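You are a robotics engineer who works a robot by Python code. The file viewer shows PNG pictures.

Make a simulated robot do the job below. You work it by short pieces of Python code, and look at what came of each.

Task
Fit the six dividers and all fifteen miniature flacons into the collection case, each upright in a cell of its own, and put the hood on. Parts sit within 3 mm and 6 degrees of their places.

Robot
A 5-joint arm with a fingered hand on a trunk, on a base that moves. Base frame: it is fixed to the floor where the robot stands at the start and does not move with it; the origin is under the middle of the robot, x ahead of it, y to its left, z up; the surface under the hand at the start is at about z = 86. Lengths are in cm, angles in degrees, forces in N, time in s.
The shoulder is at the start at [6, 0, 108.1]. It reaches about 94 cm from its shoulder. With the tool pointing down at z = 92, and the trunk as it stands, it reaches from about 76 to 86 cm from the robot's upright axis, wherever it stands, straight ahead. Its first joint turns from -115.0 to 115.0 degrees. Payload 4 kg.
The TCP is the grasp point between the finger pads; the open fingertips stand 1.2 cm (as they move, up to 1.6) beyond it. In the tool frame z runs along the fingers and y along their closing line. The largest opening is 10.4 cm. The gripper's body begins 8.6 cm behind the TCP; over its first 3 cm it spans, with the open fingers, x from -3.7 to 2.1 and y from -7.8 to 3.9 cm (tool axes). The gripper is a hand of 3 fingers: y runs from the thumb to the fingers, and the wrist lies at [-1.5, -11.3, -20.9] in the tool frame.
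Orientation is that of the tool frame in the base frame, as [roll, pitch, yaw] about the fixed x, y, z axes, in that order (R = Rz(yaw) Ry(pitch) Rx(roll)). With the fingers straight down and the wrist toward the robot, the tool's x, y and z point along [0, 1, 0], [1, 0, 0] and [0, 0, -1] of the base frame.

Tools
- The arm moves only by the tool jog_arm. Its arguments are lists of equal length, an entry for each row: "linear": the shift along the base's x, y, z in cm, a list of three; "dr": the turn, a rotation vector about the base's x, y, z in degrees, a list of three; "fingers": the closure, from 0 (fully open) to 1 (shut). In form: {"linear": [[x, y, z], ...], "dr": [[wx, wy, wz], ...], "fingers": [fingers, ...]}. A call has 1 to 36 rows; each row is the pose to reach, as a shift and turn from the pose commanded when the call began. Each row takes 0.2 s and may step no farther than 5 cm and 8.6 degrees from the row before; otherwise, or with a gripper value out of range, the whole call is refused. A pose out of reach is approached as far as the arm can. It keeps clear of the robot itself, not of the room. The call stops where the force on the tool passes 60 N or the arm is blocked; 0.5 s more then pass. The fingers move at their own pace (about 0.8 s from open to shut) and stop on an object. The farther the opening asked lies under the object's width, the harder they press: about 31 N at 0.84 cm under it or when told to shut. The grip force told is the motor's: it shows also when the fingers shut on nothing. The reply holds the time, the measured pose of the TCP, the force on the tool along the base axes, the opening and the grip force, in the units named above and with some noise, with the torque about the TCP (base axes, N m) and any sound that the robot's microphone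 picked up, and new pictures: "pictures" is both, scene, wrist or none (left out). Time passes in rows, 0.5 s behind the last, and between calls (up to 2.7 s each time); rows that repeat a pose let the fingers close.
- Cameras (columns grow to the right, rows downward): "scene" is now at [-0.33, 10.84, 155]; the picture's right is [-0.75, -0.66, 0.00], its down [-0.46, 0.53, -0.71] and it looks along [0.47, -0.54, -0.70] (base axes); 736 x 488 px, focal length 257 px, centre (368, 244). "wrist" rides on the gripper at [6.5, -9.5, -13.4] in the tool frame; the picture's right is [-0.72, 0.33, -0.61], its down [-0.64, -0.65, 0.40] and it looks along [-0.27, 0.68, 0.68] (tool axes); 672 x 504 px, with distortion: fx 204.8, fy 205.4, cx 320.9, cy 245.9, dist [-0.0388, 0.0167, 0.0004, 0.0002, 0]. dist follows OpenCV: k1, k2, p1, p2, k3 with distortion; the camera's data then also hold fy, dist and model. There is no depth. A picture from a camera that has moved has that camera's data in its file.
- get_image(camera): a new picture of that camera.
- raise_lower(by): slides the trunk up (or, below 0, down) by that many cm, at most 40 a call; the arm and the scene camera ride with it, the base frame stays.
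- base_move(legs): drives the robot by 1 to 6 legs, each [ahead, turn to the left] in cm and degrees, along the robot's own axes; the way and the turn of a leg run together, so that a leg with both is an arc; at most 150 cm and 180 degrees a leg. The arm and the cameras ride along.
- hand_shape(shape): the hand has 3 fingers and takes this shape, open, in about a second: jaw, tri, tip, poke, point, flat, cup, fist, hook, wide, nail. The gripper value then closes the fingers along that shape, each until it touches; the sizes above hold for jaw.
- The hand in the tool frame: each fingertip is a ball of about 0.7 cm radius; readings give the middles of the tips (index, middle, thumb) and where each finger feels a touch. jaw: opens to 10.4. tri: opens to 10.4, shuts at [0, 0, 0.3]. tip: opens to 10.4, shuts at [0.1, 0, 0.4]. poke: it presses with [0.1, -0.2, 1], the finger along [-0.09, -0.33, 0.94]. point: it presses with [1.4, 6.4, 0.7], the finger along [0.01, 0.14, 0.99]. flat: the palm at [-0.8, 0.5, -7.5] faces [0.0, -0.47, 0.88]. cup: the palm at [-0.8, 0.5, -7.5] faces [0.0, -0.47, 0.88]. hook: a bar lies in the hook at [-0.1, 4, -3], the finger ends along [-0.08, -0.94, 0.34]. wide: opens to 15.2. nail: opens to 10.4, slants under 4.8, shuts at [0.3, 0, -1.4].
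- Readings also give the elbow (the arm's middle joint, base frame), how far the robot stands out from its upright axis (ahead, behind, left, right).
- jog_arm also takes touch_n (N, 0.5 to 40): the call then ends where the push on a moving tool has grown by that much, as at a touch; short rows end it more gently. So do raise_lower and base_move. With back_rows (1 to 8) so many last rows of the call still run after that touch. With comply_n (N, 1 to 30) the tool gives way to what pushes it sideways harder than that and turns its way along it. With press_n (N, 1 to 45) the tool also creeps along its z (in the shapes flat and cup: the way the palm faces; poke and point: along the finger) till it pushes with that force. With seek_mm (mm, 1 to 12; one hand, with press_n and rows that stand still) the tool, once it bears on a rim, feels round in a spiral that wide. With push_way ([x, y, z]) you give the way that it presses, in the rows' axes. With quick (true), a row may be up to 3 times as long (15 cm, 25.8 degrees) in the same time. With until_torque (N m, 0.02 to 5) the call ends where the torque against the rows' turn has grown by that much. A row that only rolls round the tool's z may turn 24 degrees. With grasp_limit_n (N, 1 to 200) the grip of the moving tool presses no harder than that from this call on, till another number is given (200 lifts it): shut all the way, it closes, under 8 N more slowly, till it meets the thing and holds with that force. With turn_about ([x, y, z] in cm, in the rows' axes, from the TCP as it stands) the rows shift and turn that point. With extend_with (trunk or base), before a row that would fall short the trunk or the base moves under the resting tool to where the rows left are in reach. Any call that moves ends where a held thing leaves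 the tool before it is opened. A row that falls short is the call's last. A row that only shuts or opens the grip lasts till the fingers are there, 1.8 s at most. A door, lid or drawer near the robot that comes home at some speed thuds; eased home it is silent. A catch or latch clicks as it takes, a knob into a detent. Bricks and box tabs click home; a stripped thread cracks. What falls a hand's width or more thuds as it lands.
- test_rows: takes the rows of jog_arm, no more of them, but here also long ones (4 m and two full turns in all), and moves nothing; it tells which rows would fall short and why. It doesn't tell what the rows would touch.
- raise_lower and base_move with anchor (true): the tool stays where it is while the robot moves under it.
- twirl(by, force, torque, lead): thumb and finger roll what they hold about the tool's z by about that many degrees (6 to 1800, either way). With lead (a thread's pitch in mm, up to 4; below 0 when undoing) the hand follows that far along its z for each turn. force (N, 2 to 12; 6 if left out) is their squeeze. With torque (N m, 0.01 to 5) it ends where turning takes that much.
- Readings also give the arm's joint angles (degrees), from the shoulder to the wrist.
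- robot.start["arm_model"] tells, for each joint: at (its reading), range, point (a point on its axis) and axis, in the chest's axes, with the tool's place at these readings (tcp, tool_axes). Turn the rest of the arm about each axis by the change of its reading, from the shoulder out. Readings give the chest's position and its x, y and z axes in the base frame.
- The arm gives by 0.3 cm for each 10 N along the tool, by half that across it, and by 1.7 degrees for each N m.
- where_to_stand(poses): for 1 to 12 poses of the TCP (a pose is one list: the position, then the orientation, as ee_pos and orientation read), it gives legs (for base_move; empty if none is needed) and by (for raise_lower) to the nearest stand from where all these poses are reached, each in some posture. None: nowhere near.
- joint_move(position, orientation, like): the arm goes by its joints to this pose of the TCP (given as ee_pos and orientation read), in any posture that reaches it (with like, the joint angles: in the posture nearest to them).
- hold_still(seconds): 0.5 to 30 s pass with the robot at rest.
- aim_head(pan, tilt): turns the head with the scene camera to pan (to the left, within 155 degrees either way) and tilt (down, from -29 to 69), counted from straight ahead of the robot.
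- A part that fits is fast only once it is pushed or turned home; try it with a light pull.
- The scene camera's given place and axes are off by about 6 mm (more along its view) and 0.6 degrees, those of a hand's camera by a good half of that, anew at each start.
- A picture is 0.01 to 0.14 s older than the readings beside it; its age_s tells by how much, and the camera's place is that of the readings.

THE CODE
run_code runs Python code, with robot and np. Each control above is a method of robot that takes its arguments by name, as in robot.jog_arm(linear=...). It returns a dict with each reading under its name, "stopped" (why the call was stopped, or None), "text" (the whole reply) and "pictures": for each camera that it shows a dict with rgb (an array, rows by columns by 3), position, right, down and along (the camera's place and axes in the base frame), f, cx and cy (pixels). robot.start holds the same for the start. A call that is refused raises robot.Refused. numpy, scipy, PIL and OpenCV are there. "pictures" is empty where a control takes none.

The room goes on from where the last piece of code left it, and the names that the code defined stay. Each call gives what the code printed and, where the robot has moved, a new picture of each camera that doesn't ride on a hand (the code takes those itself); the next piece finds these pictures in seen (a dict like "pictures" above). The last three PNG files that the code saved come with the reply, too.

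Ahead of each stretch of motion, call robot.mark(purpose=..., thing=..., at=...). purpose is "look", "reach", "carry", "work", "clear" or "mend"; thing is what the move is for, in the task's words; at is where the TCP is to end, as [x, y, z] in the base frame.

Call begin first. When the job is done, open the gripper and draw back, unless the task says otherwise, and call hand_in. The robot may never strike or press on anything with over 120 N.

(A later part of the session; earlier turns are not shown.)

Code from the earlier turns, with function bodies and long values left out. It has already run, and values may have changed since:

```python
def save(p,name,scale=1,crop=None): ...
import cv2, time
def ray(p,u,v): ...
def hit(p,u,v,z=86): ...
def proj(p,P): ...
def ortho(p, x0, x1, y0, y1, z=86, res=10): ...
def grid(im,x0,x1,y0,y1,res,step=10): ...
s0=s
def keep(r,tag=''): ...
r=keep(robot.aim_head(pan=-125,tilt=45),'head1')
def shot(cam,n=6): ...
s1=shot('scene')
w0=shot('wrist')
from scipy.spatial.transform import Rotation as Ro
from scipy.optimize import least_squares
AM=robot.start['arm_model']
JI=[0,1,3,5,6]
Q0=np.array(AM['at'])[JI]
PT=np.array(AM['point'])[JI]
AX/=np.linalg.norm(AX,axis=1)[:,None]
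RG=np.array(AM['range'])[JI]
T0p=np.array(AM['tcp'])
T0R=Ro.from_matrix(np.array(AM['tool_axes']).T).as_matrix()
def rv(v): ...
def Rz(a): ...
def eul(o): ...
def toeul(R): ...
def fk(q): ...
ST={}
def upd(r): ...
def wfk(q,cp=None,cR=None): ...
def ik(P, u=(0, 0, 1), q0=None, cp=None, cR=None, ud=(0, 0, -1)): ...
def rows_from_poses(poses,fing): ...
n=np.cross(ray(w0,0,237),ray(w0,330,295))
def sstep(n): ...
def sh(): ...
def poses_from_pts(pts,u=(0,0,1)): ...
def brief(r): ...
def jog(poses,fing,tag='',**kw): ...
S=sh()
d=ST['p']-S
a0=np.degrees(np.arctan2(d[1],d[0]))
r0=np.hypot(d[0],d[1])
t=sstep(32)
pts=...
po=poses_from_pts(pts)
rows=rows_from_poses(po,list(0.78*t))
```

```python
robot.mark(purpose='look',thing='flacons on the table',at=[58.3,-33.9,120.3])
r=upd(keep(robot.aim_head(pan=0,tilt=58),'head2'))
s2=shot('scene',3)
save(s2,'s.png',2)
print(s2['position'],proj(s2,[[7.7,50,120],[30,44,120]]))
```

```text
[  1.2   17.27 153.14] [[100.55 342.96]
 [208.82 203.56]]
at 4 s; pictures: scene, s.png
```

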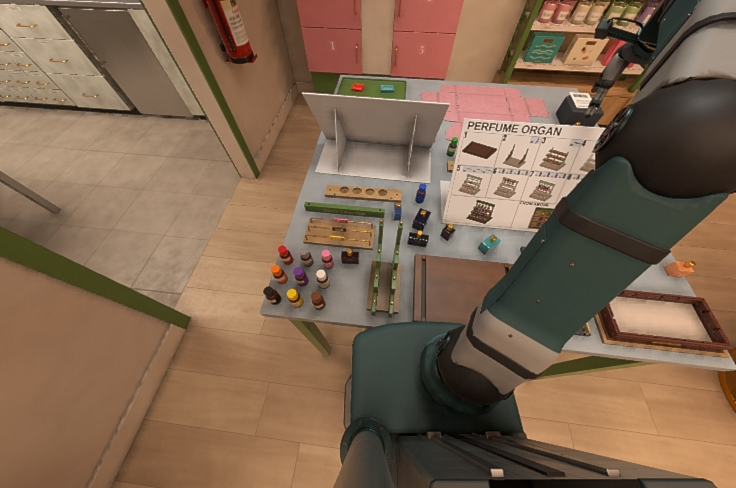

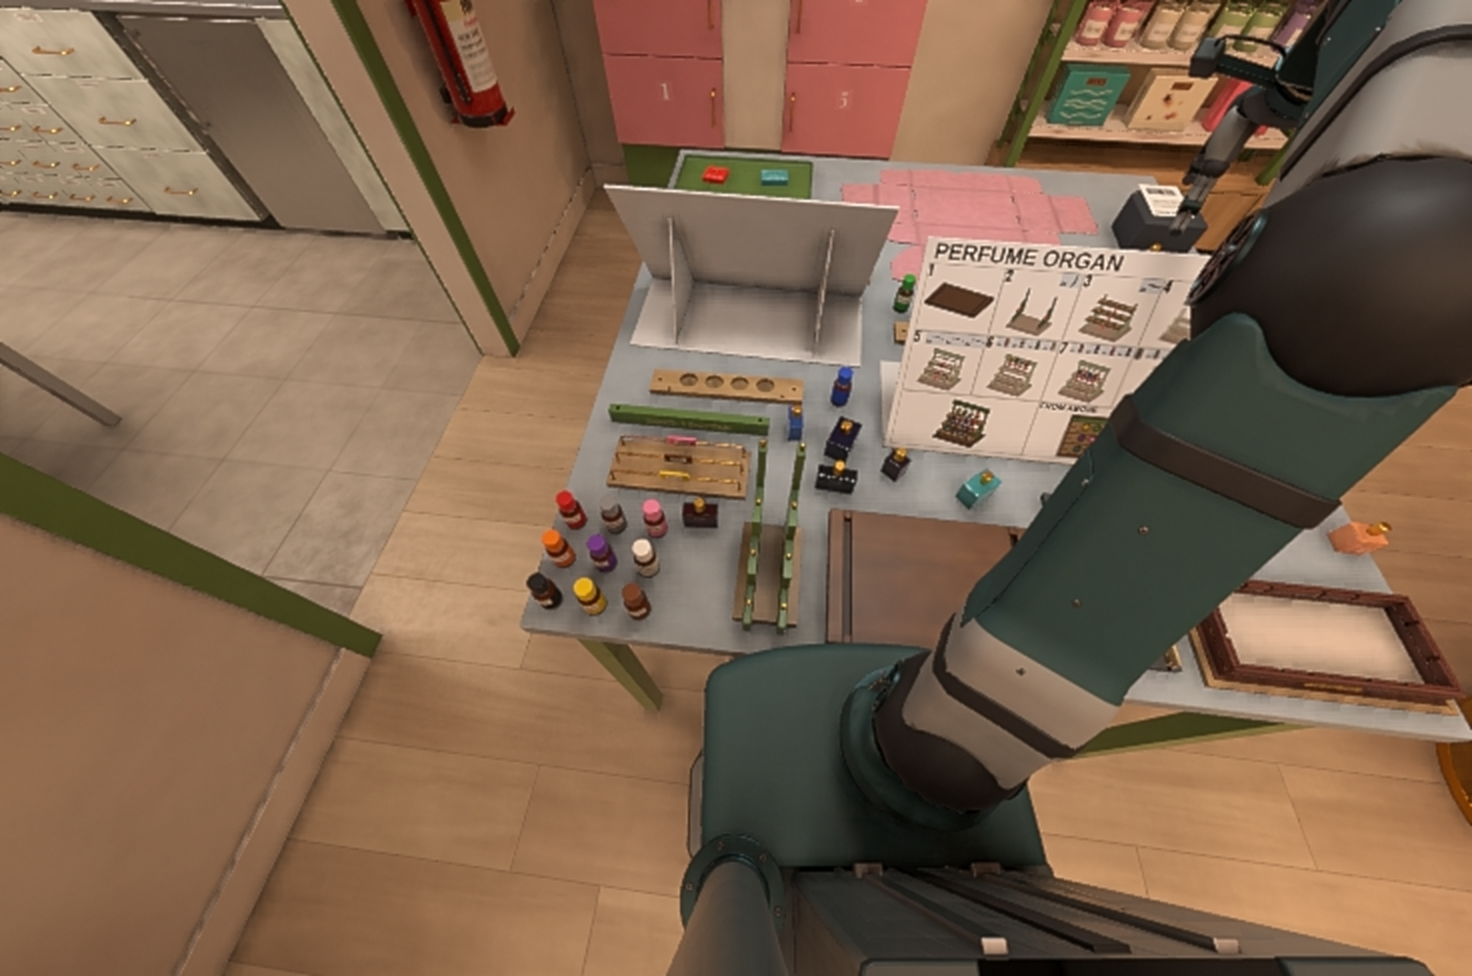

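```python
print('wall',hit(s2,183,328,0),hit(s2,112,487,0),'leg',hit(s2,328,354,0))
t=sstep(34)
pts=[np.r_[S[:2]+(r0+(50-r0)*min(1,k*1.6))*np.array([np.cos(np.radians(a0+(88-a0)*k)),np.sin(np.radians(a0+(88-a0)*k))]),120.3] for k in t]
po=poses_from_pts(pts)
robot.mark(purpose='reach',thing='first long divider',at=list(pts[-1]))
r=jog(po,list(0.78*t),'swing')
print(pts[-1],toeul(po[-1][1]),r['fingertips'],r['stands out'])
s3=shot('scene',3); w3=shot('wrist',8)
save(s3,'s.png',4,(320,80,736,380)); save(w3,'w.png',2)
```

```text
wall [ 39.41 125.     0.  ] [-29.3  130.34   0.  ] leg [25.09 39.36  0.  ]
STOP: None time_s 11.6 | ee_pos [7.69, 49.76, 120.27] | orientation [-180.0, 0.1, 176.3] | wrist_force [0.2, 0.2, -0.6] | ft_torque [0.01, 0.02, -0.01] | width 2.42 | grip_force 0.0 | joint angles [-86.3, -1.5, 0.0, 98.9, 0.0, 45.6, -0.1] | robot x, y, heading [0.29, 0.22, -0.1] | chest position [-0.04, -0.03, 108.15]
  >> joints allow a turn about the tool's z of: [0.0, 0.0]
[  7.71  49.92 120.3 ] [-180.     -0.    176.27] [[0.57, 1.82, 0.46], [-1.12, 1.92, 0.39], [0.04, -1.89, 0.32]] [28.6, 28.6, 55.6, 32.6]
at 12 s; pictures: scene, s.png, w.png
```

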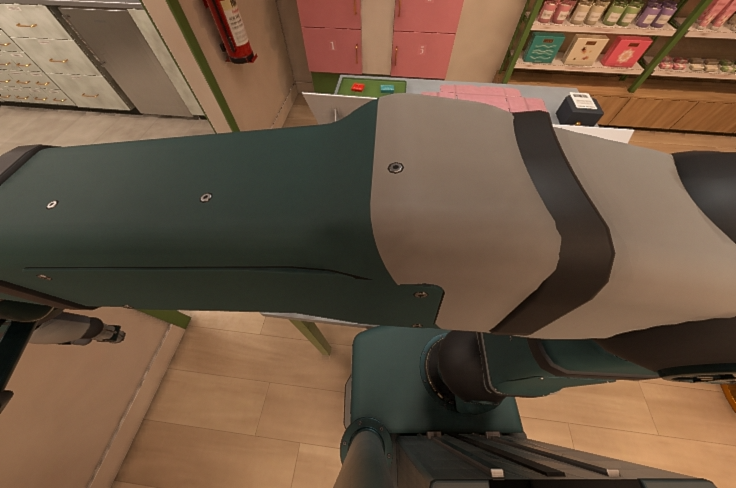

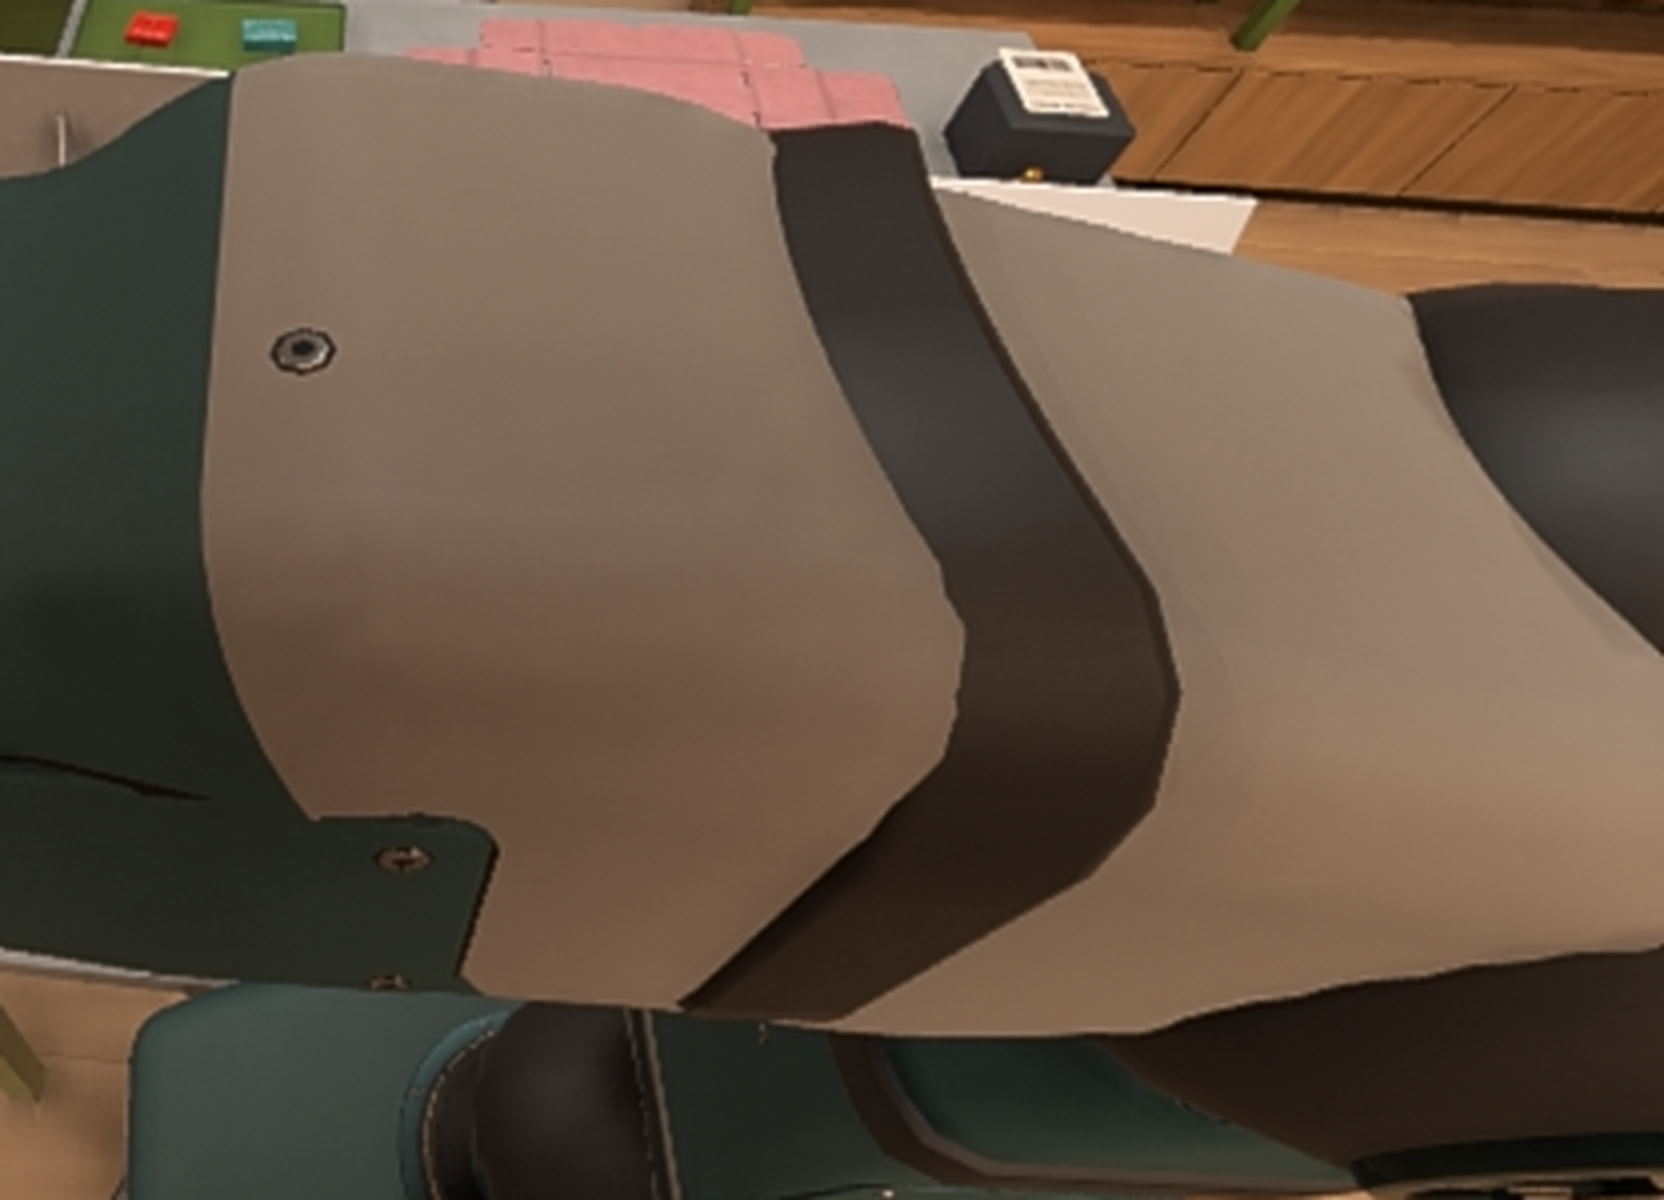

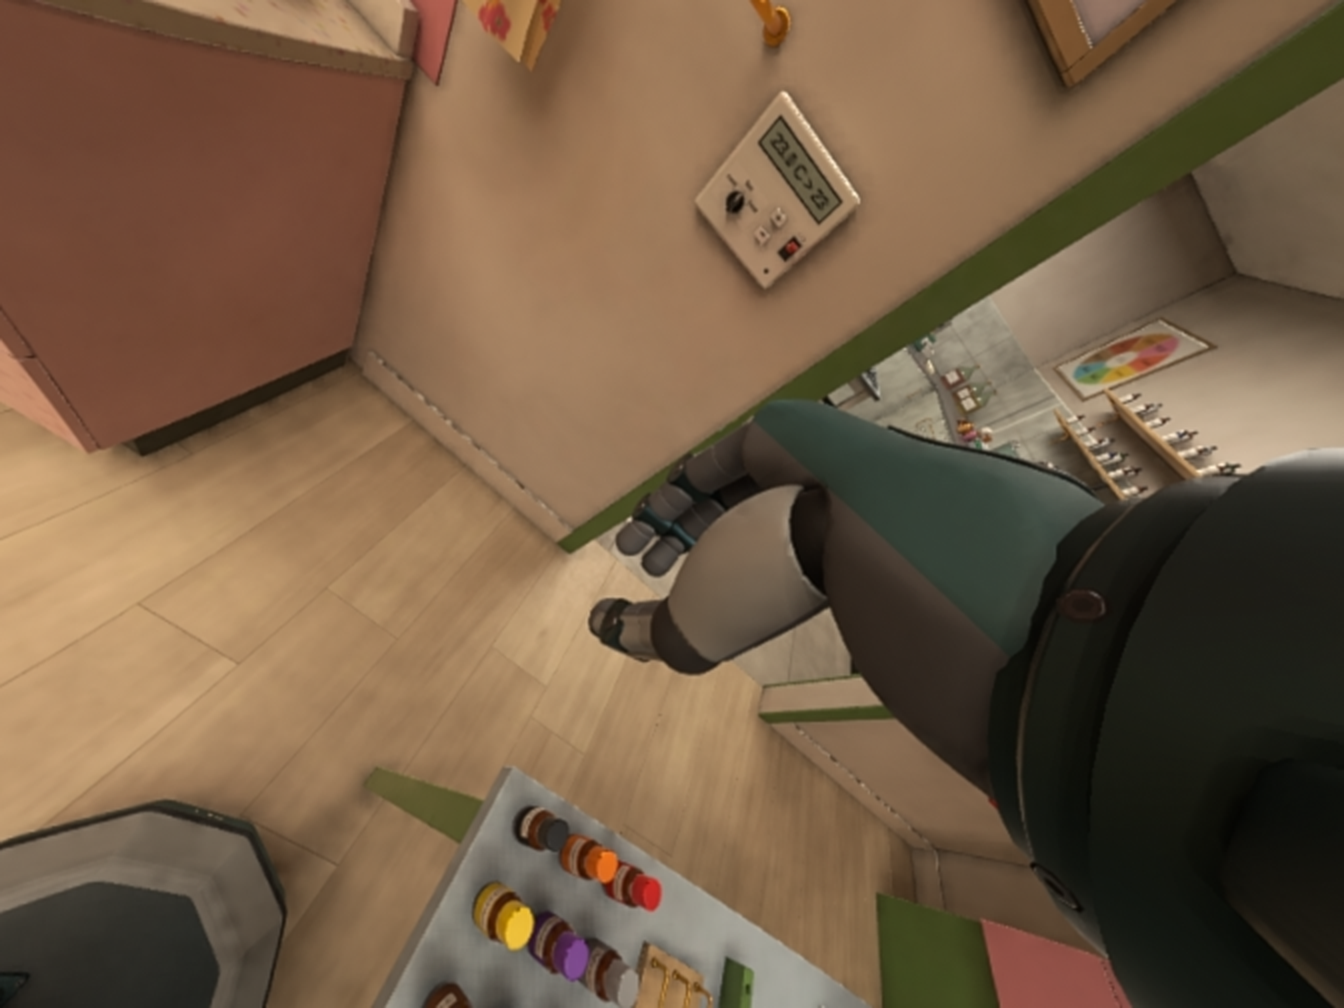

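```python
print('cabinet',hit(w3,72,226,0),hit(w3,175,178,0),hit(w3,45,225,8),hit(s1,670,480,90),hit(s1,735,403,90))
print('base outline',[hit(w3,u,v,25).round(1) for u,v in [(0,417),(82,400),(125,410),(142,452),(135,503)]])
print('leg',hit(w3,185,388,0))
for z in [45,50,55,60]: print(z,[hit(s1,u,v,z).round(0) for u,v in [(131,208),(170,229),(225,215),(259,183)]])
def drive(b,legs,n=12):
    x,y,h=b; out=[]
    for a,t in legs:
        for i in range(n):
            hm=np.radians(h+t/n/2); c=np.sinc(np.radians(t/n)/2/np.pi)
            x+=a/n*c*np.cos(hm); y+=a/n*c*np.sin(hm); h+=t/n; out.append((x,y,h))
    return np.array(out)
OBS=[('legR',13.5,-67.3,3.0),('legL',25.5,39,3.0),('legRR',122,-77,3),('basket',-93,-66,14),('foot',-2,-198,29),('round',-2,-198,34)]
def clear(path):
    res={}
    for nm,ox,oy,rad in OBS:
        m=1e9
        for x,y,h in path:
            d=Rz(-h)[:2,:2]@np.array([ox-x,oy-y]); rc=8
            e=np.maximum(np.abs(d)-np.array([28.6-rc,32.6-rc]),0); m=min(m,np.linalg.norm(e)-rc-rad)
        res[nm]=round(m,1)
    return res
legs=[[-20,0],[-15,-95.3],[56,0]]
pa=drive((0,0,0),legs); print(pa[-1],clear(pa))
```

```text
cabinet [-62.39  77.5    0.  ] [-56.53 134.54   0.  ] [-63.72  70.79   8.  ] [-58.62  40.14  90.  ] [-86.08  44.03  90.  ]
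base outline [array([-17.5,  22.8,  25. ]), array([-5.9, 28.5, 25. ]), array([ 6.2, 29. , 25. ]), array([18.5, 21.5, 25. ]), array([25.2, 12.3, 25. ])]
leg [23.54 39.21  0.  ]
45 [array([  42., -205.,   45.]), array([  23., -164.,   45.]), array([ -10., -159.,   45.]), array([ -42., -186.,   45.])]
50 [array([  40., -195.,   50.]), array([  21., -156.,   50.]), array([ -10., -151.,   50.]), array([ -41., -177.,   50.])]
55 [array([  37., -185.,   55.]), array([  19., -148.,   55.]), array([ -10., -143.,   55.]), array([ -39., -168.,   55.])]
60 [array([  35., -175.,   60.]), array([  18., -140.,   60.]), array([ -10., -136.,   60.]), array([ -38., -159.,   60.])]
[-34.15 -45.91 -95.3 ] {'legR': np.float64(13.8), 'legL': np.float64(4.8), 'legRR': np.float64(104.6), 'basket': np.float64(10.5), 'foot': np.float64(92.7), 'round': np.float64(87.7)}
at 12 s; pictures: none, as the robot has not moved
```

```python
def base(legs,tag='',**kw):
    r=robot.base_move(legs=[[float(a),float(b)] for a,b in legs],**kw); upd(r); keep(r,tag); brief(r); return r
def trunk(by,tag='',**kw):
    r=robot.raise_lower(by=float(by),**kw); upd(r); keep(r,tag); brief(r); return r
def head(pan,tilt):
    r=robot.aim_head(pan=float(pan),tilt=float(tilt)); upd(r); keep(r,'head'); return r
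robot.mark(purpose='reach',thing='first long divider',at=[15,-58,120])
r=base(legs,'to front')
print(r['chest axes'],r['stands out'])
r=head(88,55)
s4=shot('scene',3); w4=shot('wrist',8)
save(s4,'s.png',2); save(w4,'w.png',2)
```

```text
STOP: None time_s 20.0 | ee_pos [15.62, -57.84, 120.26] | orientation [180.0, 0.1, 81.3] | wrist_force [0.3, 0.2, 0.0] | ft_torque [0.0, -0.01, 0.0] | width 2.42 | grip_force 0.0 | joint angles [-86.3, -1.4, 0.0, 99.0, 0.0, 45.5, -0.1] | robot x, y, heading [-33.39, -45.57, -95.1] | chest position [-33.29, -45.82, 108.15]
[[-0.0888, -0.9961, 0.0003], [0.9961, -0.0888, -0.0002], [0.0002, 0.0003, 1.0]] [28.6, 28.6, 55.6, 32.6]
at 22 s; pictures: scene, s.png, w.png
```

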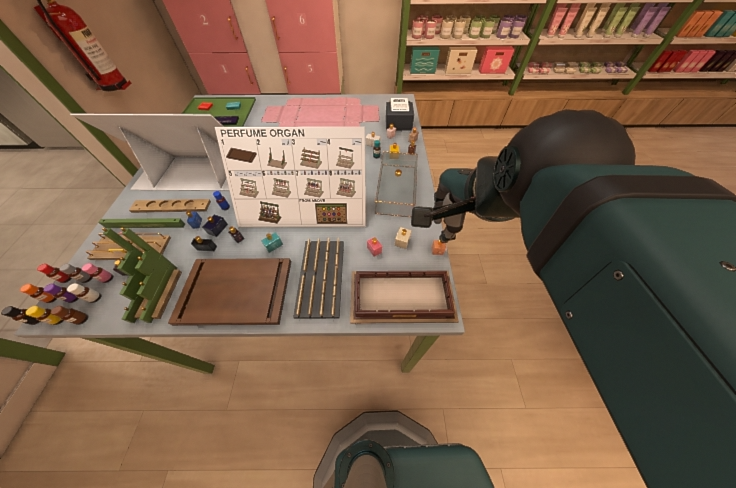

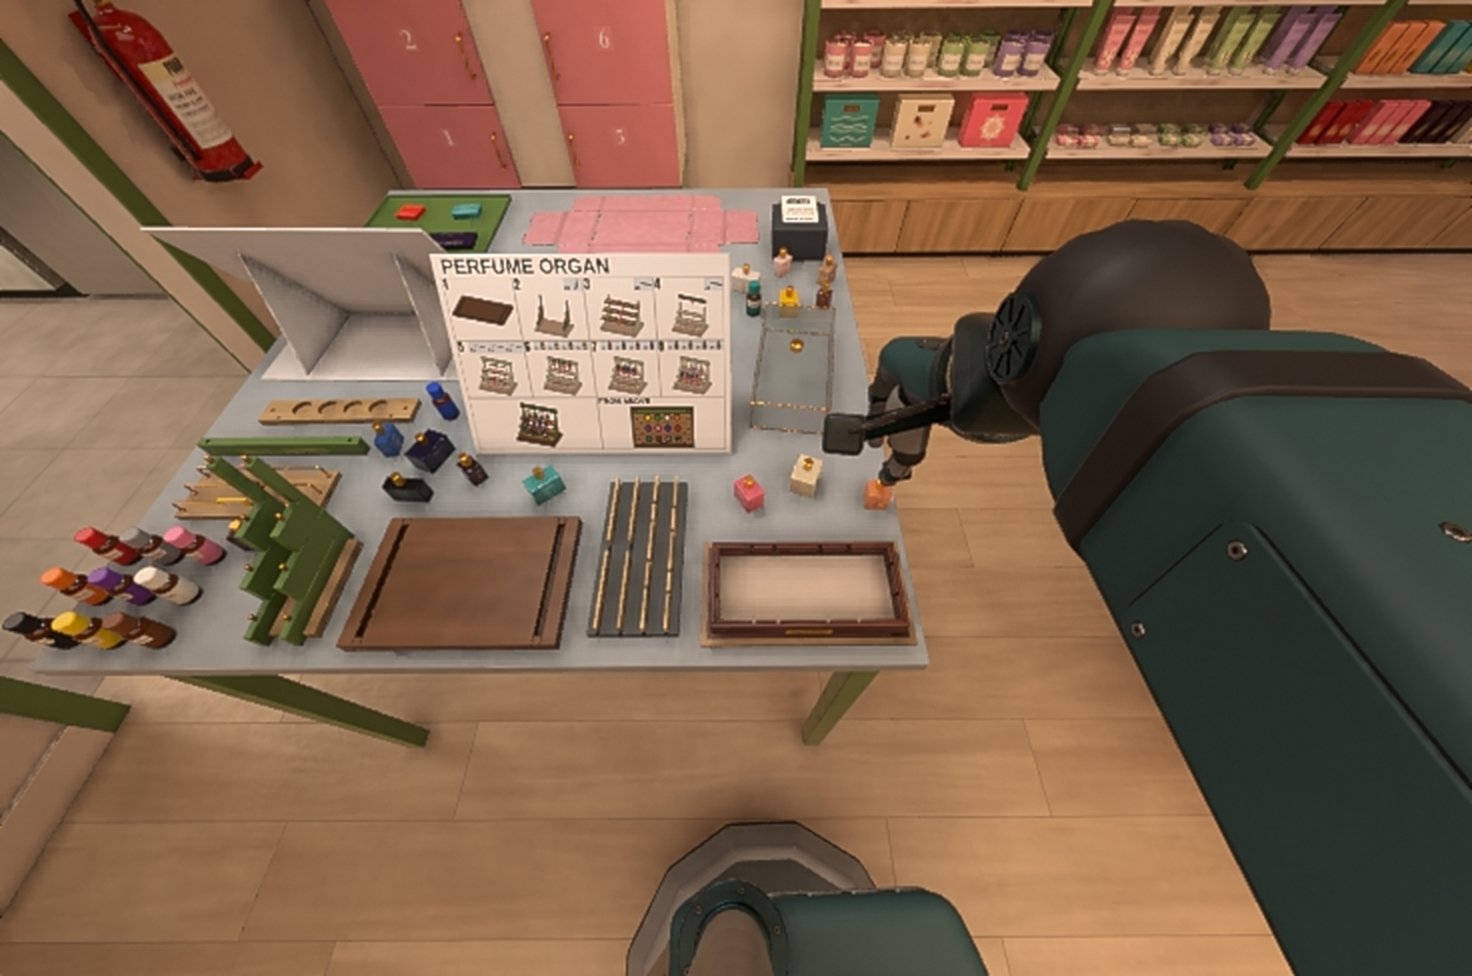

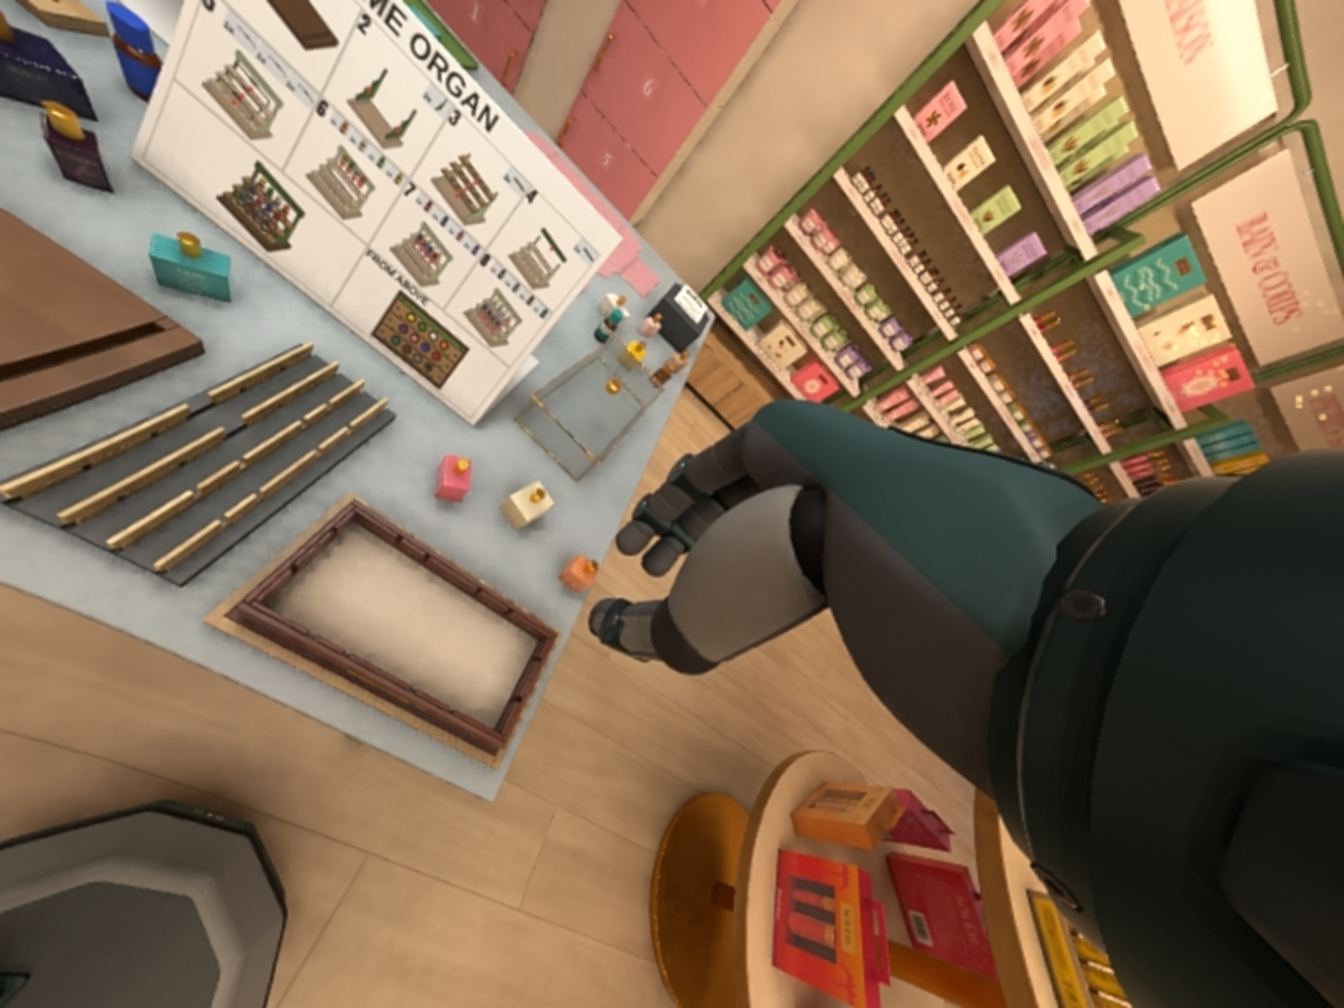

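```python
robot.mark(purpose='reach',thing='first long divider',at=[15.6,-57.8,99.3])
r=trunk(-21,'lower')
s5=shot('scene',4); w5=shot('wrist',16)
print(s5['position'],w5['position'])
save(s5,'s.png',5,(240,165,520,305)); save(w5,'w.png',3,(0,0,400,450))
```

```text
STOP: None time_s 25.2 | ee_pos [15.72, -58.06, 99.3] | orientation [180.0, 0.1, 81.3] | wrist_force [0.9, 0.2, -0.8] | ft_torque [-0.03, 0.01, 0.01] | width 2.42 | grip_force 0.0 | joint angles [-86.3, -1.4, 0.0, 99.3, 0.0, 45.1, -0.1] | robot x, y, heading [-33.39, -45.55, -95.0] | chest position [-33.43, -45.82, 87.45]
[ -8.11 -42.33 132.81] [  7.21 -50.08 112.62]
at 25 s; pictures: scene, s.png, w.png
```

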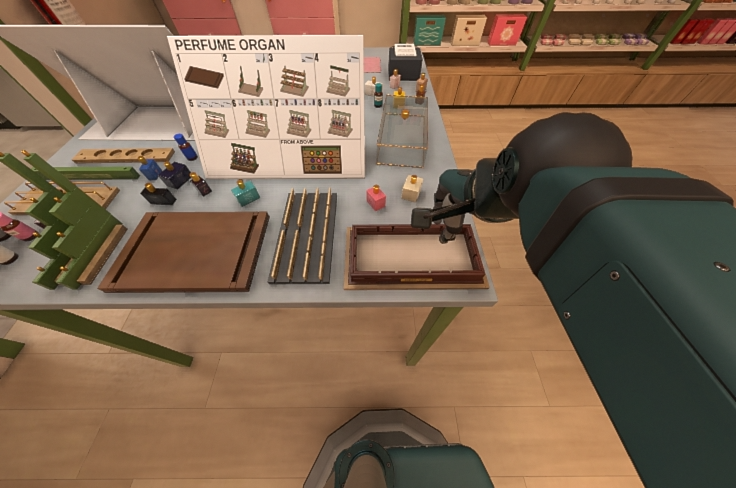

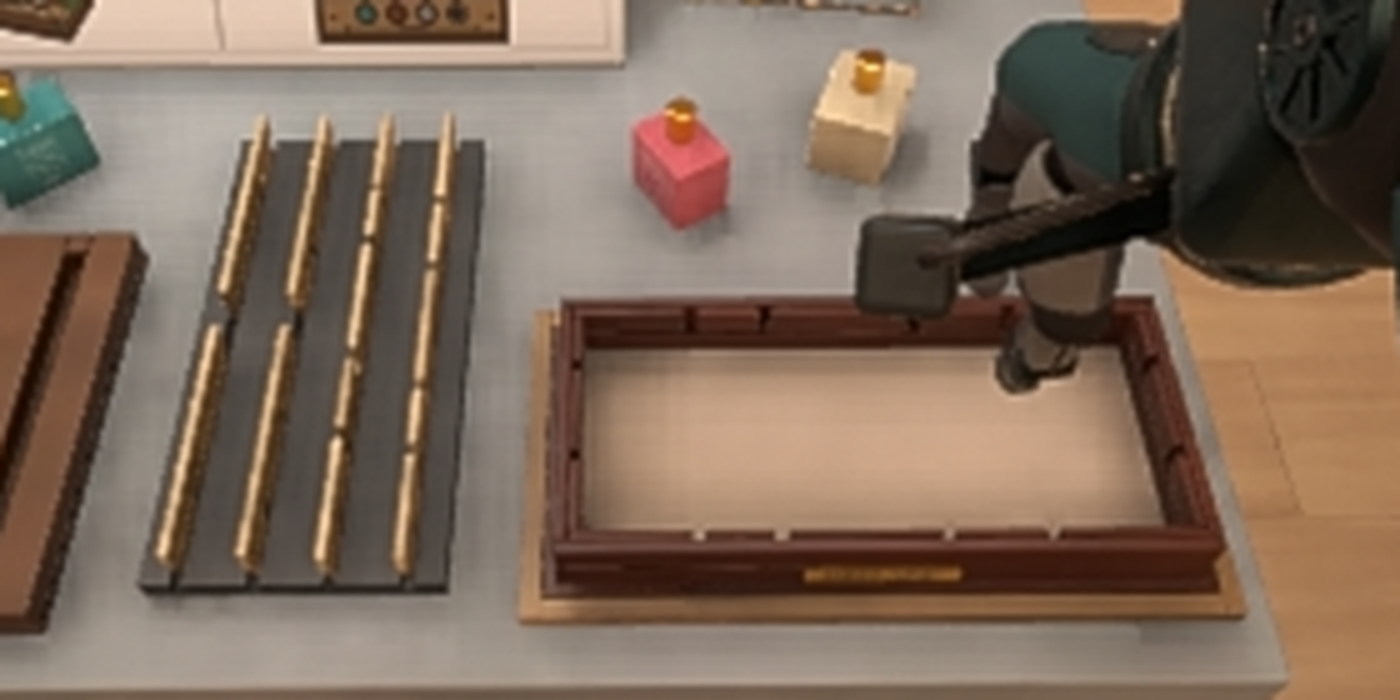

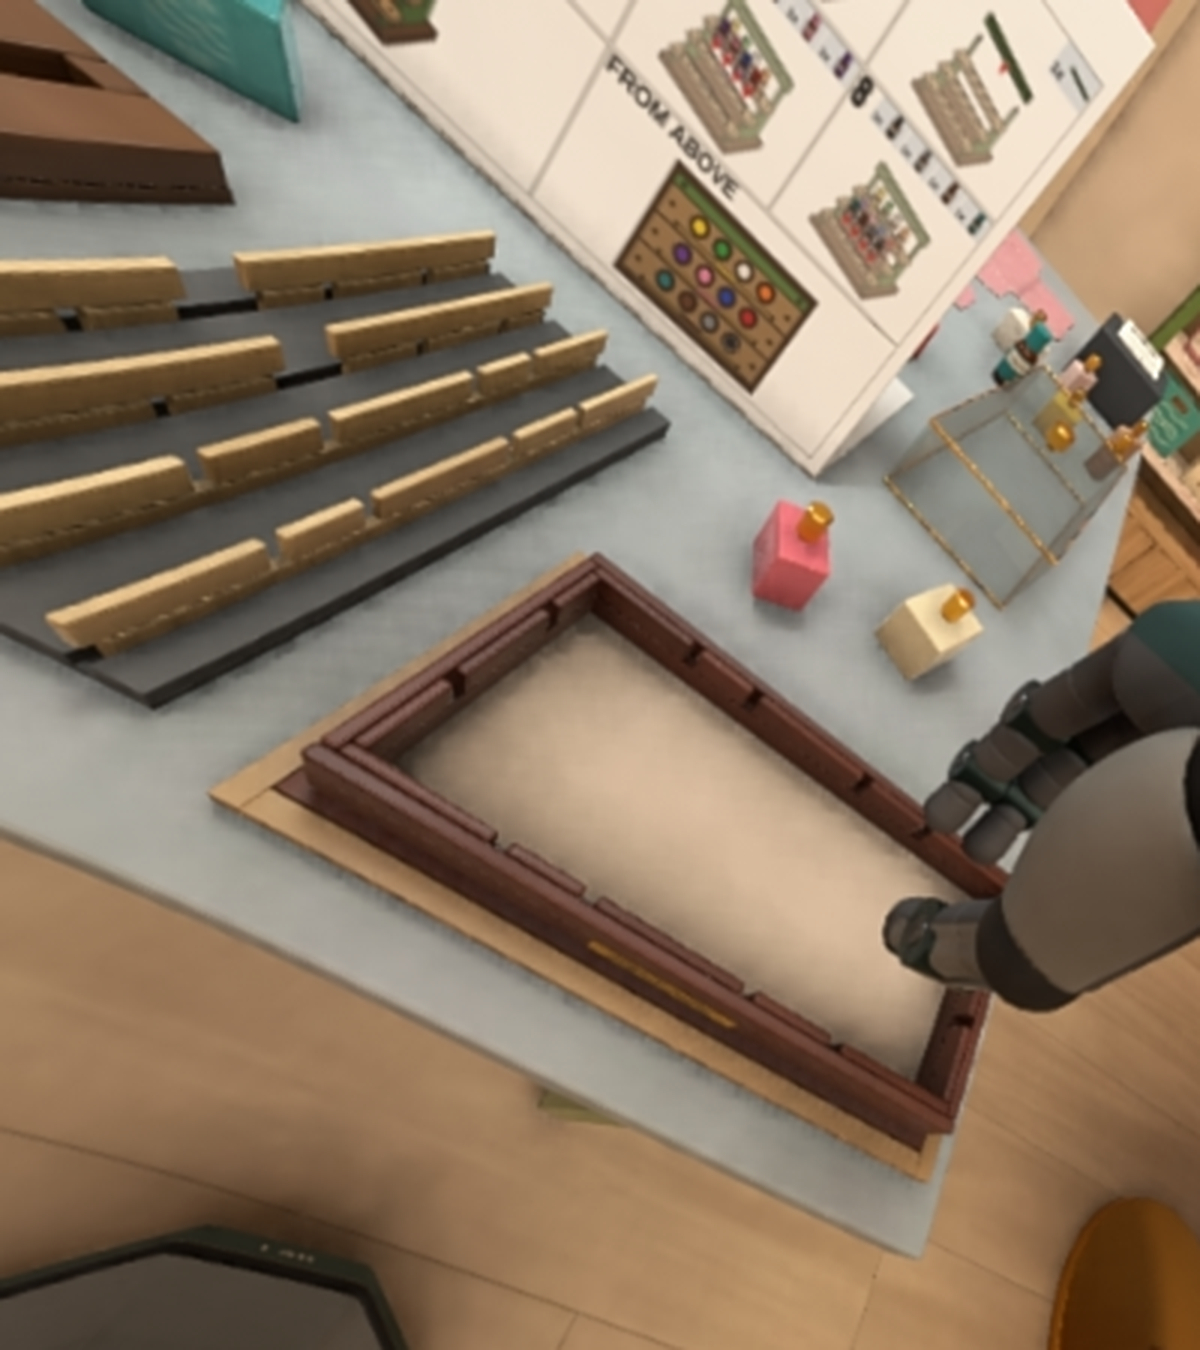

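```python
def tri(obs):
    A=np.zeros((3,3));b=np.zeros(3)
    for p,u,v in obs:
        d=ray(p,u,v);M=np.eye(3)-np.outer(d,d);A+=M;b+=M@p['position']
    P=np.linalg.solve(A,b)
    return P,[float(np.linalg.norm(proj(p,P)[0]-[u,v]).round(2)) for p,u,v in obs]
S5=lambda x,y:(s5,240+x/5-.5,165+y/5-.5)
W5=lambda x,y:(w5,x/3-.5,y/3-.5)
W4=lambda x,y:(w4,x/2-.5,y/2-.5)
print('case far-left',tri([S5(562,298),W5(597,553),W4(357,503)]))
print('case near-left',tri([S5(553,549),W5(303,750),W4(235,603)]))
print('case near-right',tri([S5(1226,547),W5(955,1128),W4(505,750)]))
print('case far-right',tri([S5(1150,297),W4(557,635)]))
print('table corner',tri([S5(1288,685),W5(918,1256),W4(492,800)]))
print('rack near right',tri([S5(447,586),W5(150,695),W4(182,582)]))
print('div1 near',tri([S5(400,560),W5(50,617),W4(157,566)]))
print('div1 far',tri([S5(450,113),W5(656,377),W4(387,400)]))
print('div2 far',tri([S5(387,113),W5(605,332),W4(363,381)]))
for nm,xs in [('r1',[(400,560),(411,450),(419,385),(432,265),(441,200),(450,113)]),('r2',[(322,560),(342,431),(352,360),(369,240),(378,187),(387,113)]),('case far',[(585,318),(690,318),(765,318),(912,318),(1008,318),(1122,318)]),('case near',[(582,530),(700,533),(782,533),(950,533),(1053,533),(1185,530)])]:
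    P=np.array([hit(*S5(*x),z=88.4) for x in xs]); print(nm,P[0],P[-1],np.linalg.norm(np.diff(P,axis=0),axis=1))
```

```text
case far-left (array([ 25.04, -43.8 ,  91.17]), [5.31, 5.82, 2.45])
case near-left (array([ 13.69, -42.35,  91.43]), [4.2, 8.7, 1.39])
case near-right (array([ 10.76, -65.91,  91.9 ]), [2.43, 4.08, 3.44])
case far-right (array([ 21.21, -66.37,  93.77]), [1.71, 1.53])
table corner (array([  6.94, -68.13,  88.02]), [1.68, 3.31, 2.21])
rack near right (array([ 14.23, -38.15,  88.44]), [3.89, 7.61, 1.58])
div1 near (array([ 14.41, -36.76,  90.43]), [4.45, 8.58, 2.37])
div1 far (array([ 37.76, -39.33,  89.9 ]), [5.07, 4.79, 2.21])
div2 far (array([ 38.32, -36.31,  89.71]), [5.06, 4.99, 2.22])
r1 [ 16.27 -35.93  88.4 ] [ 41.08 -38.83  88.4 ] [5.05 3.27 6.69 4.04 5.93]
r2 [ 16.64 -32.93  88.4 ] [ 41.47 -35.71  88.4 ] [5.99 3.66 6.89 3.37 5.09]
case far [ 27.27 -44.21  88.4 ] [ 24.33 -67.67  88.4 ] [4.62 3.3  6.47 4.23 5.02]
case near [ 16.71 -43.05  88.4 ] [ 13.76 -66.56  88.4 ] [4.64 3.22 6.59 4.04 5.21]
at 25 s; pictures: none, as the robot has not moved
```

```python
import pickle
VW={'s0':s0,'s1':s1,'s2':s2,'s4':s4,'s5':s5,'w0':w0,'w3':w3,'w4':w4,'w5':w5}
# hand mask for wrist camera
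HM=np.full((504,672),255,np.uint8)
cv2.fillPoly(HM,[np.array([(300,275),(305,245),(335,222),(378,195),(420,200),(560,243),(672,218),(672,504),(545,504),(490,400),(420,335),(395,322),(350,342),(318,365),(288,390),(265,365),(290,300)])],0)
def camR(p): 
    M=np.stack([p['right'],p['down'],p['along']],1); U,_,Vt=np.linalg.svd(M); return U@Vt
CAL={'s':np.zeros(6),'w':np.zeros(6)}
def kind(p): return 'w' if 'dist' in p else 's'
def cor(p,c=None):
    c=CAL[kind(p)] if c is None else c
    R=camR(p); q=dict(p); q['position']=p['position']+R@c[:3]; R2=R@rv(c[3:6])
    q['right'],q['down'],q['along']=R2.T
    return q
sift=cv2.SIFT_create(nfeatures=6000,contrastThreshold=0.015)
def feats(p):
    g=cv2.cvtColor(p['rgb'],cv2.COLOR_RGB2GRAY); g=cv2.resize(g,None,fx=2,fy=2,interpolation=cv2.INTER_CUBIC)
    m=cv2.resize(HM,None,fx=2,fy=2) if kind(p)=='w' else None
    k,d=sift.detectAndCompute(g,m)
    d=np.sqrt(d/(d.sum(1,keepdims=True)+1e-6)).astype(np.float32)
    return (np.array([x.pt for x in k])-0.25+0.5)/2-0.5,d
def norm_xy(p,uv):
    uv=np.asarray(uv,float).reshape(-1,2)
    if 'dist' in p:
        K=np.array([[p['f'],0,p['cx']],[0,p['fy'],p['cy']],[0,0,1]])
        xy=cv2.undistortPointsIter(uv[:,None,:],K,np.array(p['dist']),None,None,(3,50,1e-9))[:,0]
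    else: xy=(uv-[p['cx'],p['cy']])/p['f']
    return np.c_[xy,np.ones(len(xy))]
FT={}
def match(a,b,gate=0.04):
    for n in (a,b):
        if n not in FT: FT[n]=feats(VW[n])
    (ka,da),(kb,db)=FT[a],FT[b]
    ms=cv2.BFMatcher().knnMatch(da,db,k=2)
    ms=[m for m,n in ms if m.distance<0.78*n.distance]
    if not ms: return None
    xa=norm_xy(VW[a],ka[[m.queryIdx for m in ms]]);xb=norm_xy(VW[b],kb[[m.trainIdx for m in ms]])
    e,ok=epi(cor(VW[a]),cor(VW[b]),xa,xb,True)
    g=(np.abs(e)<gate)&ok
    return xa[g],xb[g]
def epi(pa,pb,xa,xb,chk=False):
    da=xa@camR(pa).T; db=xb@camR(pb).T; da/=np.linalg.norm(da,axis=1)[:,None]; db/=np.linalg.norm(db,axis=1)[:,None]
    t=pb['position']-pa['position']; t=t/np.linalg.norm(t)
    na=np.cross(t,da); nb=np.cross(t,db)
    e=(na*db).sum(1)/np.sqrt((na**2).sum(1)+(nb**2).sum(1))
    if chk:
        ok=((na*nb).sum(1)>0)&(np.arccos(db@t)-np.arccos(da@t)>0.01)&(np.linalg.norm(xa-xb,axis=1)>0.01)
        return e,ok
    return e
import itertools
PM={}
def allmatch(gate=0.04):
    for a,b in itertools.combinations(VW,2):
        if (a,b) not in PM: PM[a,b]=match(a,b,gate)
allmatch()
print({k:len(v[0]) for k,v in PM.items() if v is not None and len(v[0])>=12})
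def fitcal(minn=15):
    prs=[(k,v) for k,v in PM.items() if v is not None and len(v[0])>=minn]
    def f(x):
        c={'s':x[:6],'w':x[6:12]}
        V={n:cor(p,c[kind(p)]) for n,p in VW.items()}
        return np.r_[np.concatenate([230*epi(V[a],V[b],*v) for (a,b),v in prs]),x[:6]/np.array([2,2,2,2,2,2])*.3,x[6:12]*.3]
    x=np.r_[CAL['s'],CAL['w']]
    for sc in [3,1,.4]: so=least_squares(f,x,loss='cauchy',f_scale=sc); x=so.x
    V={n:cor(p,(x[:6] if kind(p)=='s' else x[6:])) for n,p in VW.items()}
    print({k:(len(v[0]),float(np.median(np.abs(230*epi(V[k[0]],V[k[1]],*v))).round(2))) for k,v in prs})
    print(x[:6],x[6:],np.sqrt(np.diag(np.linalg.inv(so.jac.T@so.jac)))*.3)
    return x
x=fitcal()
```

```text
{('s0', 's1'): 22, ('s0', 's2'): 234, ('s0', 's4'): 149, ('s0', 's5'): 119, ('s0', 'w0'): 93, ('s0', 'w4'): 83, ('s0', 'w5'): 19, ('s2', 's4'): 191, ('s2', 's5'): 131, ('s2', 'w0'): 84, ('s2', 'w3'): 19, ('s2', 'w4'): 60, ('s4', 's5'): 678, ('s4', 'w0'): 63, ('s4', 'w4'): 306, ('s4', 'w5'): 132, ('s5', 'w0'): 25, ('s5', 'w4'): 287, ('s5', 'w5'): 209, ('w0', 'w4'): 163, ('w0', 'w5'): 135, ('w4', 'w5'): 538}
{('s0', 's1'): (22, 0.18), ('s0', 's2'): (234, 0.14), ('s0', 's4'): (149, 0.11), ('s0', 's5'): (119, 0.11), ('s0', 'w0'): (93, 0.18), ('s0', 'w4'): (83, 0.19), ('s0', 'w5'): (19, 0.62), ('s2', 's4'): (191, 0.11), ('s2', 's5'): (131, 0.1), ('s2', 'w0'): (84, 0.16), ('s2', 'w3'): (19, 2.69), ('s2', 'w4'): (60, 0.2), ('s4', 's5'): (678, 0.1), ('s4', 'w0'): (63, 0.17), ('s4', 'w4'): (306, 0.13), ('s4', 'w5'): (132, 0.15), ('s5', 'w0'): (25, 0.16), ('s5', 'w4'): (287, 0.12), ('s5', 'w5'): (209, 0.12), ('w0', 'w4'): (163, 0.23), ('w0', 'w5'): (135, 0.34), ('w4', 'w5'): (538, 0.27)}
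[ 0.6   0.38 -0.23 -0.48 -0.13  0.09] [ 0.27 -0.34 -0.17  0.16  0.38  0.25] [0.04 0.1  0.14 0.03 0.02 0.01 0.08 0.09 0.13 0.03 0.02 0.02]
at 25 s; pictures: none, as the robot has not moved
```

```python
def fitcal2(minn=20,persig=(0.05,0.05),intr=True):
    prs=[(k,v) for k,v in PM.items() if v is not None and len(v[0])>=minn]
    names=sorted({n for k,v in prs for n in k}); 
    def unp(x):
        c={'s':x[:6],'w':x[6:12]}; I={'s':x[12:16],'w':x[16:20]}
        V={n:cor(VW[n],c[kind(VW[n])]+x[20+6*i:26+6*i]) for i,n in enumerate(names)}
        def adj(n,xy):
            a=I[kind(VW[n])]; y=xy.copy(); r2=(xy[:,:2]**2).sum(1,keepdims=True); y[:,:2]=xy[:,:2]*(1+a[0]/100+a[3]/100*r2)+a[1:3]/230; return y
        return V,adj
    def f(x):
        V,adj=unp(x)
        e=np.concatenate([230*epi(V[a],V[b],adj(a,v[0]),adj(b,v[1])) for (a,b),v in prs])
        e=np.sign(e)*np.sqrt(np.log1p((e/SC)**2))*SC
        return np.r_[e,x[:12]*.2,x[12:20]*(.1 if intr else 100),x[20:]/np.tile(np.repeat(persig,3),len(names))*.25]
    x=np.r_[CAL['s'],CAL['w'],np.zeros(8+6*len(names))]
    for SC in [1,.4]: so=least_squares(f,x); x=so.x
    V,adj=unp(x)
    print({k:(float(np.median(np.abs(230*epi(V[k[0]],V[k[1]],adj(k[0],v[0]),adj(k[1],v[1]))))).__round__(2)) for k,v in prs})
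    sd=np.sqrt(np.diag(np.linalg.inv(so.jac.T@so.jac)))*.25
    print('cal',x[:6],x[6:12],'\nintr',x[12:20],'\nsd',sd[:20]); print({n:x[20+6*i:26+6*i] for i,n in enumerate(names)})
    return x
CAL['s']=x[:6];CAL['w']=x[6:]
x2=fitcal2()
```

```text
{('s0', 's1'): 0.14, ('s0', 's2'): 0.13, ('s0', 's4'): 0.11, ('s0', 's5'): 0.1, ('s0', 'w0'): 0.14, ('s0', 'w4'): 0.19, ('s2', 's4'): 0.11, ('s2', 's5'): 0.11, ('s2', 'w0'): 0.14, ('s2', 'w4'): 0.17, ('s4', 's5'): 0.09, ('s4', 'w0'): 0.17, ('s4', 'w4'): 0.12, ('s4', 'w5'): 0.12, ('s5', 'w0'): 0.09, ('s5', 'w4'): 0.11, ('s5', 'w5'): 0.11, ('w0', 'w4'): 0.15, ('w0', 'w5'): 0.12, ('w4', 'w5'): 0.11}
cal [ 0.53  0.36 -0.53 -0.49 -0.19  0.07] [ 0.27 -0.26 -0.3   0.31  0.27  0.2 ] 
intr [-0.76  0.6   0.69 -0.23 -0.76 -0.48  1.3  -0.21] 
sd [0.08 0.26 0.38 0.08 0.05 0.04 0.24 0.21 0.33 0.07 0.1  0.05 0.18 0.25 0.33 0.07 0.17 0.37 0.3  0.07]
{'s0': array([ 0.  ,  0.04,  0.04,  0.03, -0.05, -0.05]), 's1': array([-0.  , -0.01,  0.  , -0.02,  0.01, -0.03]), 's2': array([-0.01, -0.03, -0.02, -0.  ,  0.06,  0.04]), 's4': array([ 0.02, -0.01, -0.04, -0.01, -0.02,  0.03]), 's5': array([-0.01,  0.01,  0.02, -0.  ,  0.01,  0.  ]), 'w0': array([-0.01,  0.02,  0.  , -0.01,  0.02,  0.  ]), 'w4': array([-0.01,  0.  , -0.  ,  0.01, -0.  ,  0.07]), 'w5': array([ 0.03, -0.02,  0.  , -0.  , -0.02, -0.07])}
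at 25 s; pictures: none, as the robot has not moved
```

```python
def kind(p): return p.get('kind') or ('w' if p['rgb'].shape[1]==672 else 's')
CAL={'s':np.r_[x2[:6],x2[12:16]],'w':np.r_[x2[6:12],x2[16:20]]}
def cor(p,c=None,extra=None):
    if p.get('cor'): p=p['raw']
    c=CAL[kind(p)] if c is None else c
    e=c[:6]+(extra if extra is not None else p.get('extra',0))
    R=camR(p); q=dict(p); q['position']=p['position']+R@e[:3]; R2=R@rv(e[3:6])
    q['right'],q['down'],q['along']=R2.T
    g=1+c[6]/100
    q['f']=p['f']/g; q['fy']=p.get('fy',p['f'])/g
    q['cx']=p['cx']-q['f']*c[7]/230; q['cy']=p['cy']-q['fy']*c[8]/230
    d=np.array(p.get('dist',np.zeros(5)),float).copy(); d[0]-=c[9]/100; q['dist']=d
    q['cor']=True; q['raw']=p; q['kind']=kind(p)
    return q
S5=lambda x,y:(cor(s5),240+x/5-.5,165+y/5-.5)
W5=lambda x,y:(cor(w5),x/3-.5,y/3-.5)
W4=lambda x,y:(cor(w4),x/2-.5,y/2-.5)
S4=lambda x,y:(cor(s4),x/2-.5,y/2-.5)
print('case far-left',tri([S5(562,298),W5(597,553),W4(357,503)]))
print('case near-left',tri([S5(553,549),W5(303,750),W4(235,603)]))
print('case near-right',tri([S5(1226,547),W5(955,1128),W4(505,750)]))
print('table corner',tri([S5(1288,685),W5(918,1256),W4(492,800),S4(928,663),(cor(s1),191.3,269.3)]))
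print('rack near right',tri([S5(447,586),W5(150,695),W4(182,582)]))
print('div1 near',tri([S5(400,560),W5(50,617),W4(157,566)]))
print('div1 far',tri([S5(450,113),W5(656,377),W4(387,400)]))
print('div2 far',tri([S5(387,113),W5(605,332),W4(363,381)]))
print('leg',hit(*S4(803,744),0),hit(*S4(818,744),0),hit(cor(s0),436,349,0))
print('base',[hit(*S4(u,v),22).round(1) for u,v in [(627,965),(668,866),(725,822),(795,821),(855,856)]])
```

```text
case far-left (array([ 25.89, -43.84,  89.84]), [0.97, 0.76, 1.52])
case near-left (array([ 14.26, -42.18,  89.53]), [0.31, 0.86, 0.66])
case near-right (array([ 11.25, -67.53,  89.37]), [0.56, 1.29, 1.14])
table corner (array([  7.1 , -69.77,  85.36]), [0.28, 0.34, 0.64, 1.1, 1.1])
rack near right (array([ 14.74, -37.85,  86.71]), [0.53, 1.48, 0.71])
div1 near (array([ 14.83, -36.48,  89.14]), [0.42, 2.03, 1.22])
div1 far (array([ 38.35, -39.44,  89.29]), [0.52, 0.25, 0.42])
div2 far (array([ 38.88, -36.38,  89.15]), [0.46, 0.27, 0.32])
leg [ 10.97 -62.93   0.  ] [ 10.47 -66.92   0.  ] [ 11.24 -64.67  -0.  ]
base [array([-24.8, -19.7,  22. ]), array([-10.7, -28.1,  22. ]), array([ -4.6, -40.6,  22. ]), array([ -6.3, -55.4,  22. ]), array([-13.8, -66.6,  22. ])]
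at 25 s; pictures: none, as the robot has not moved
```

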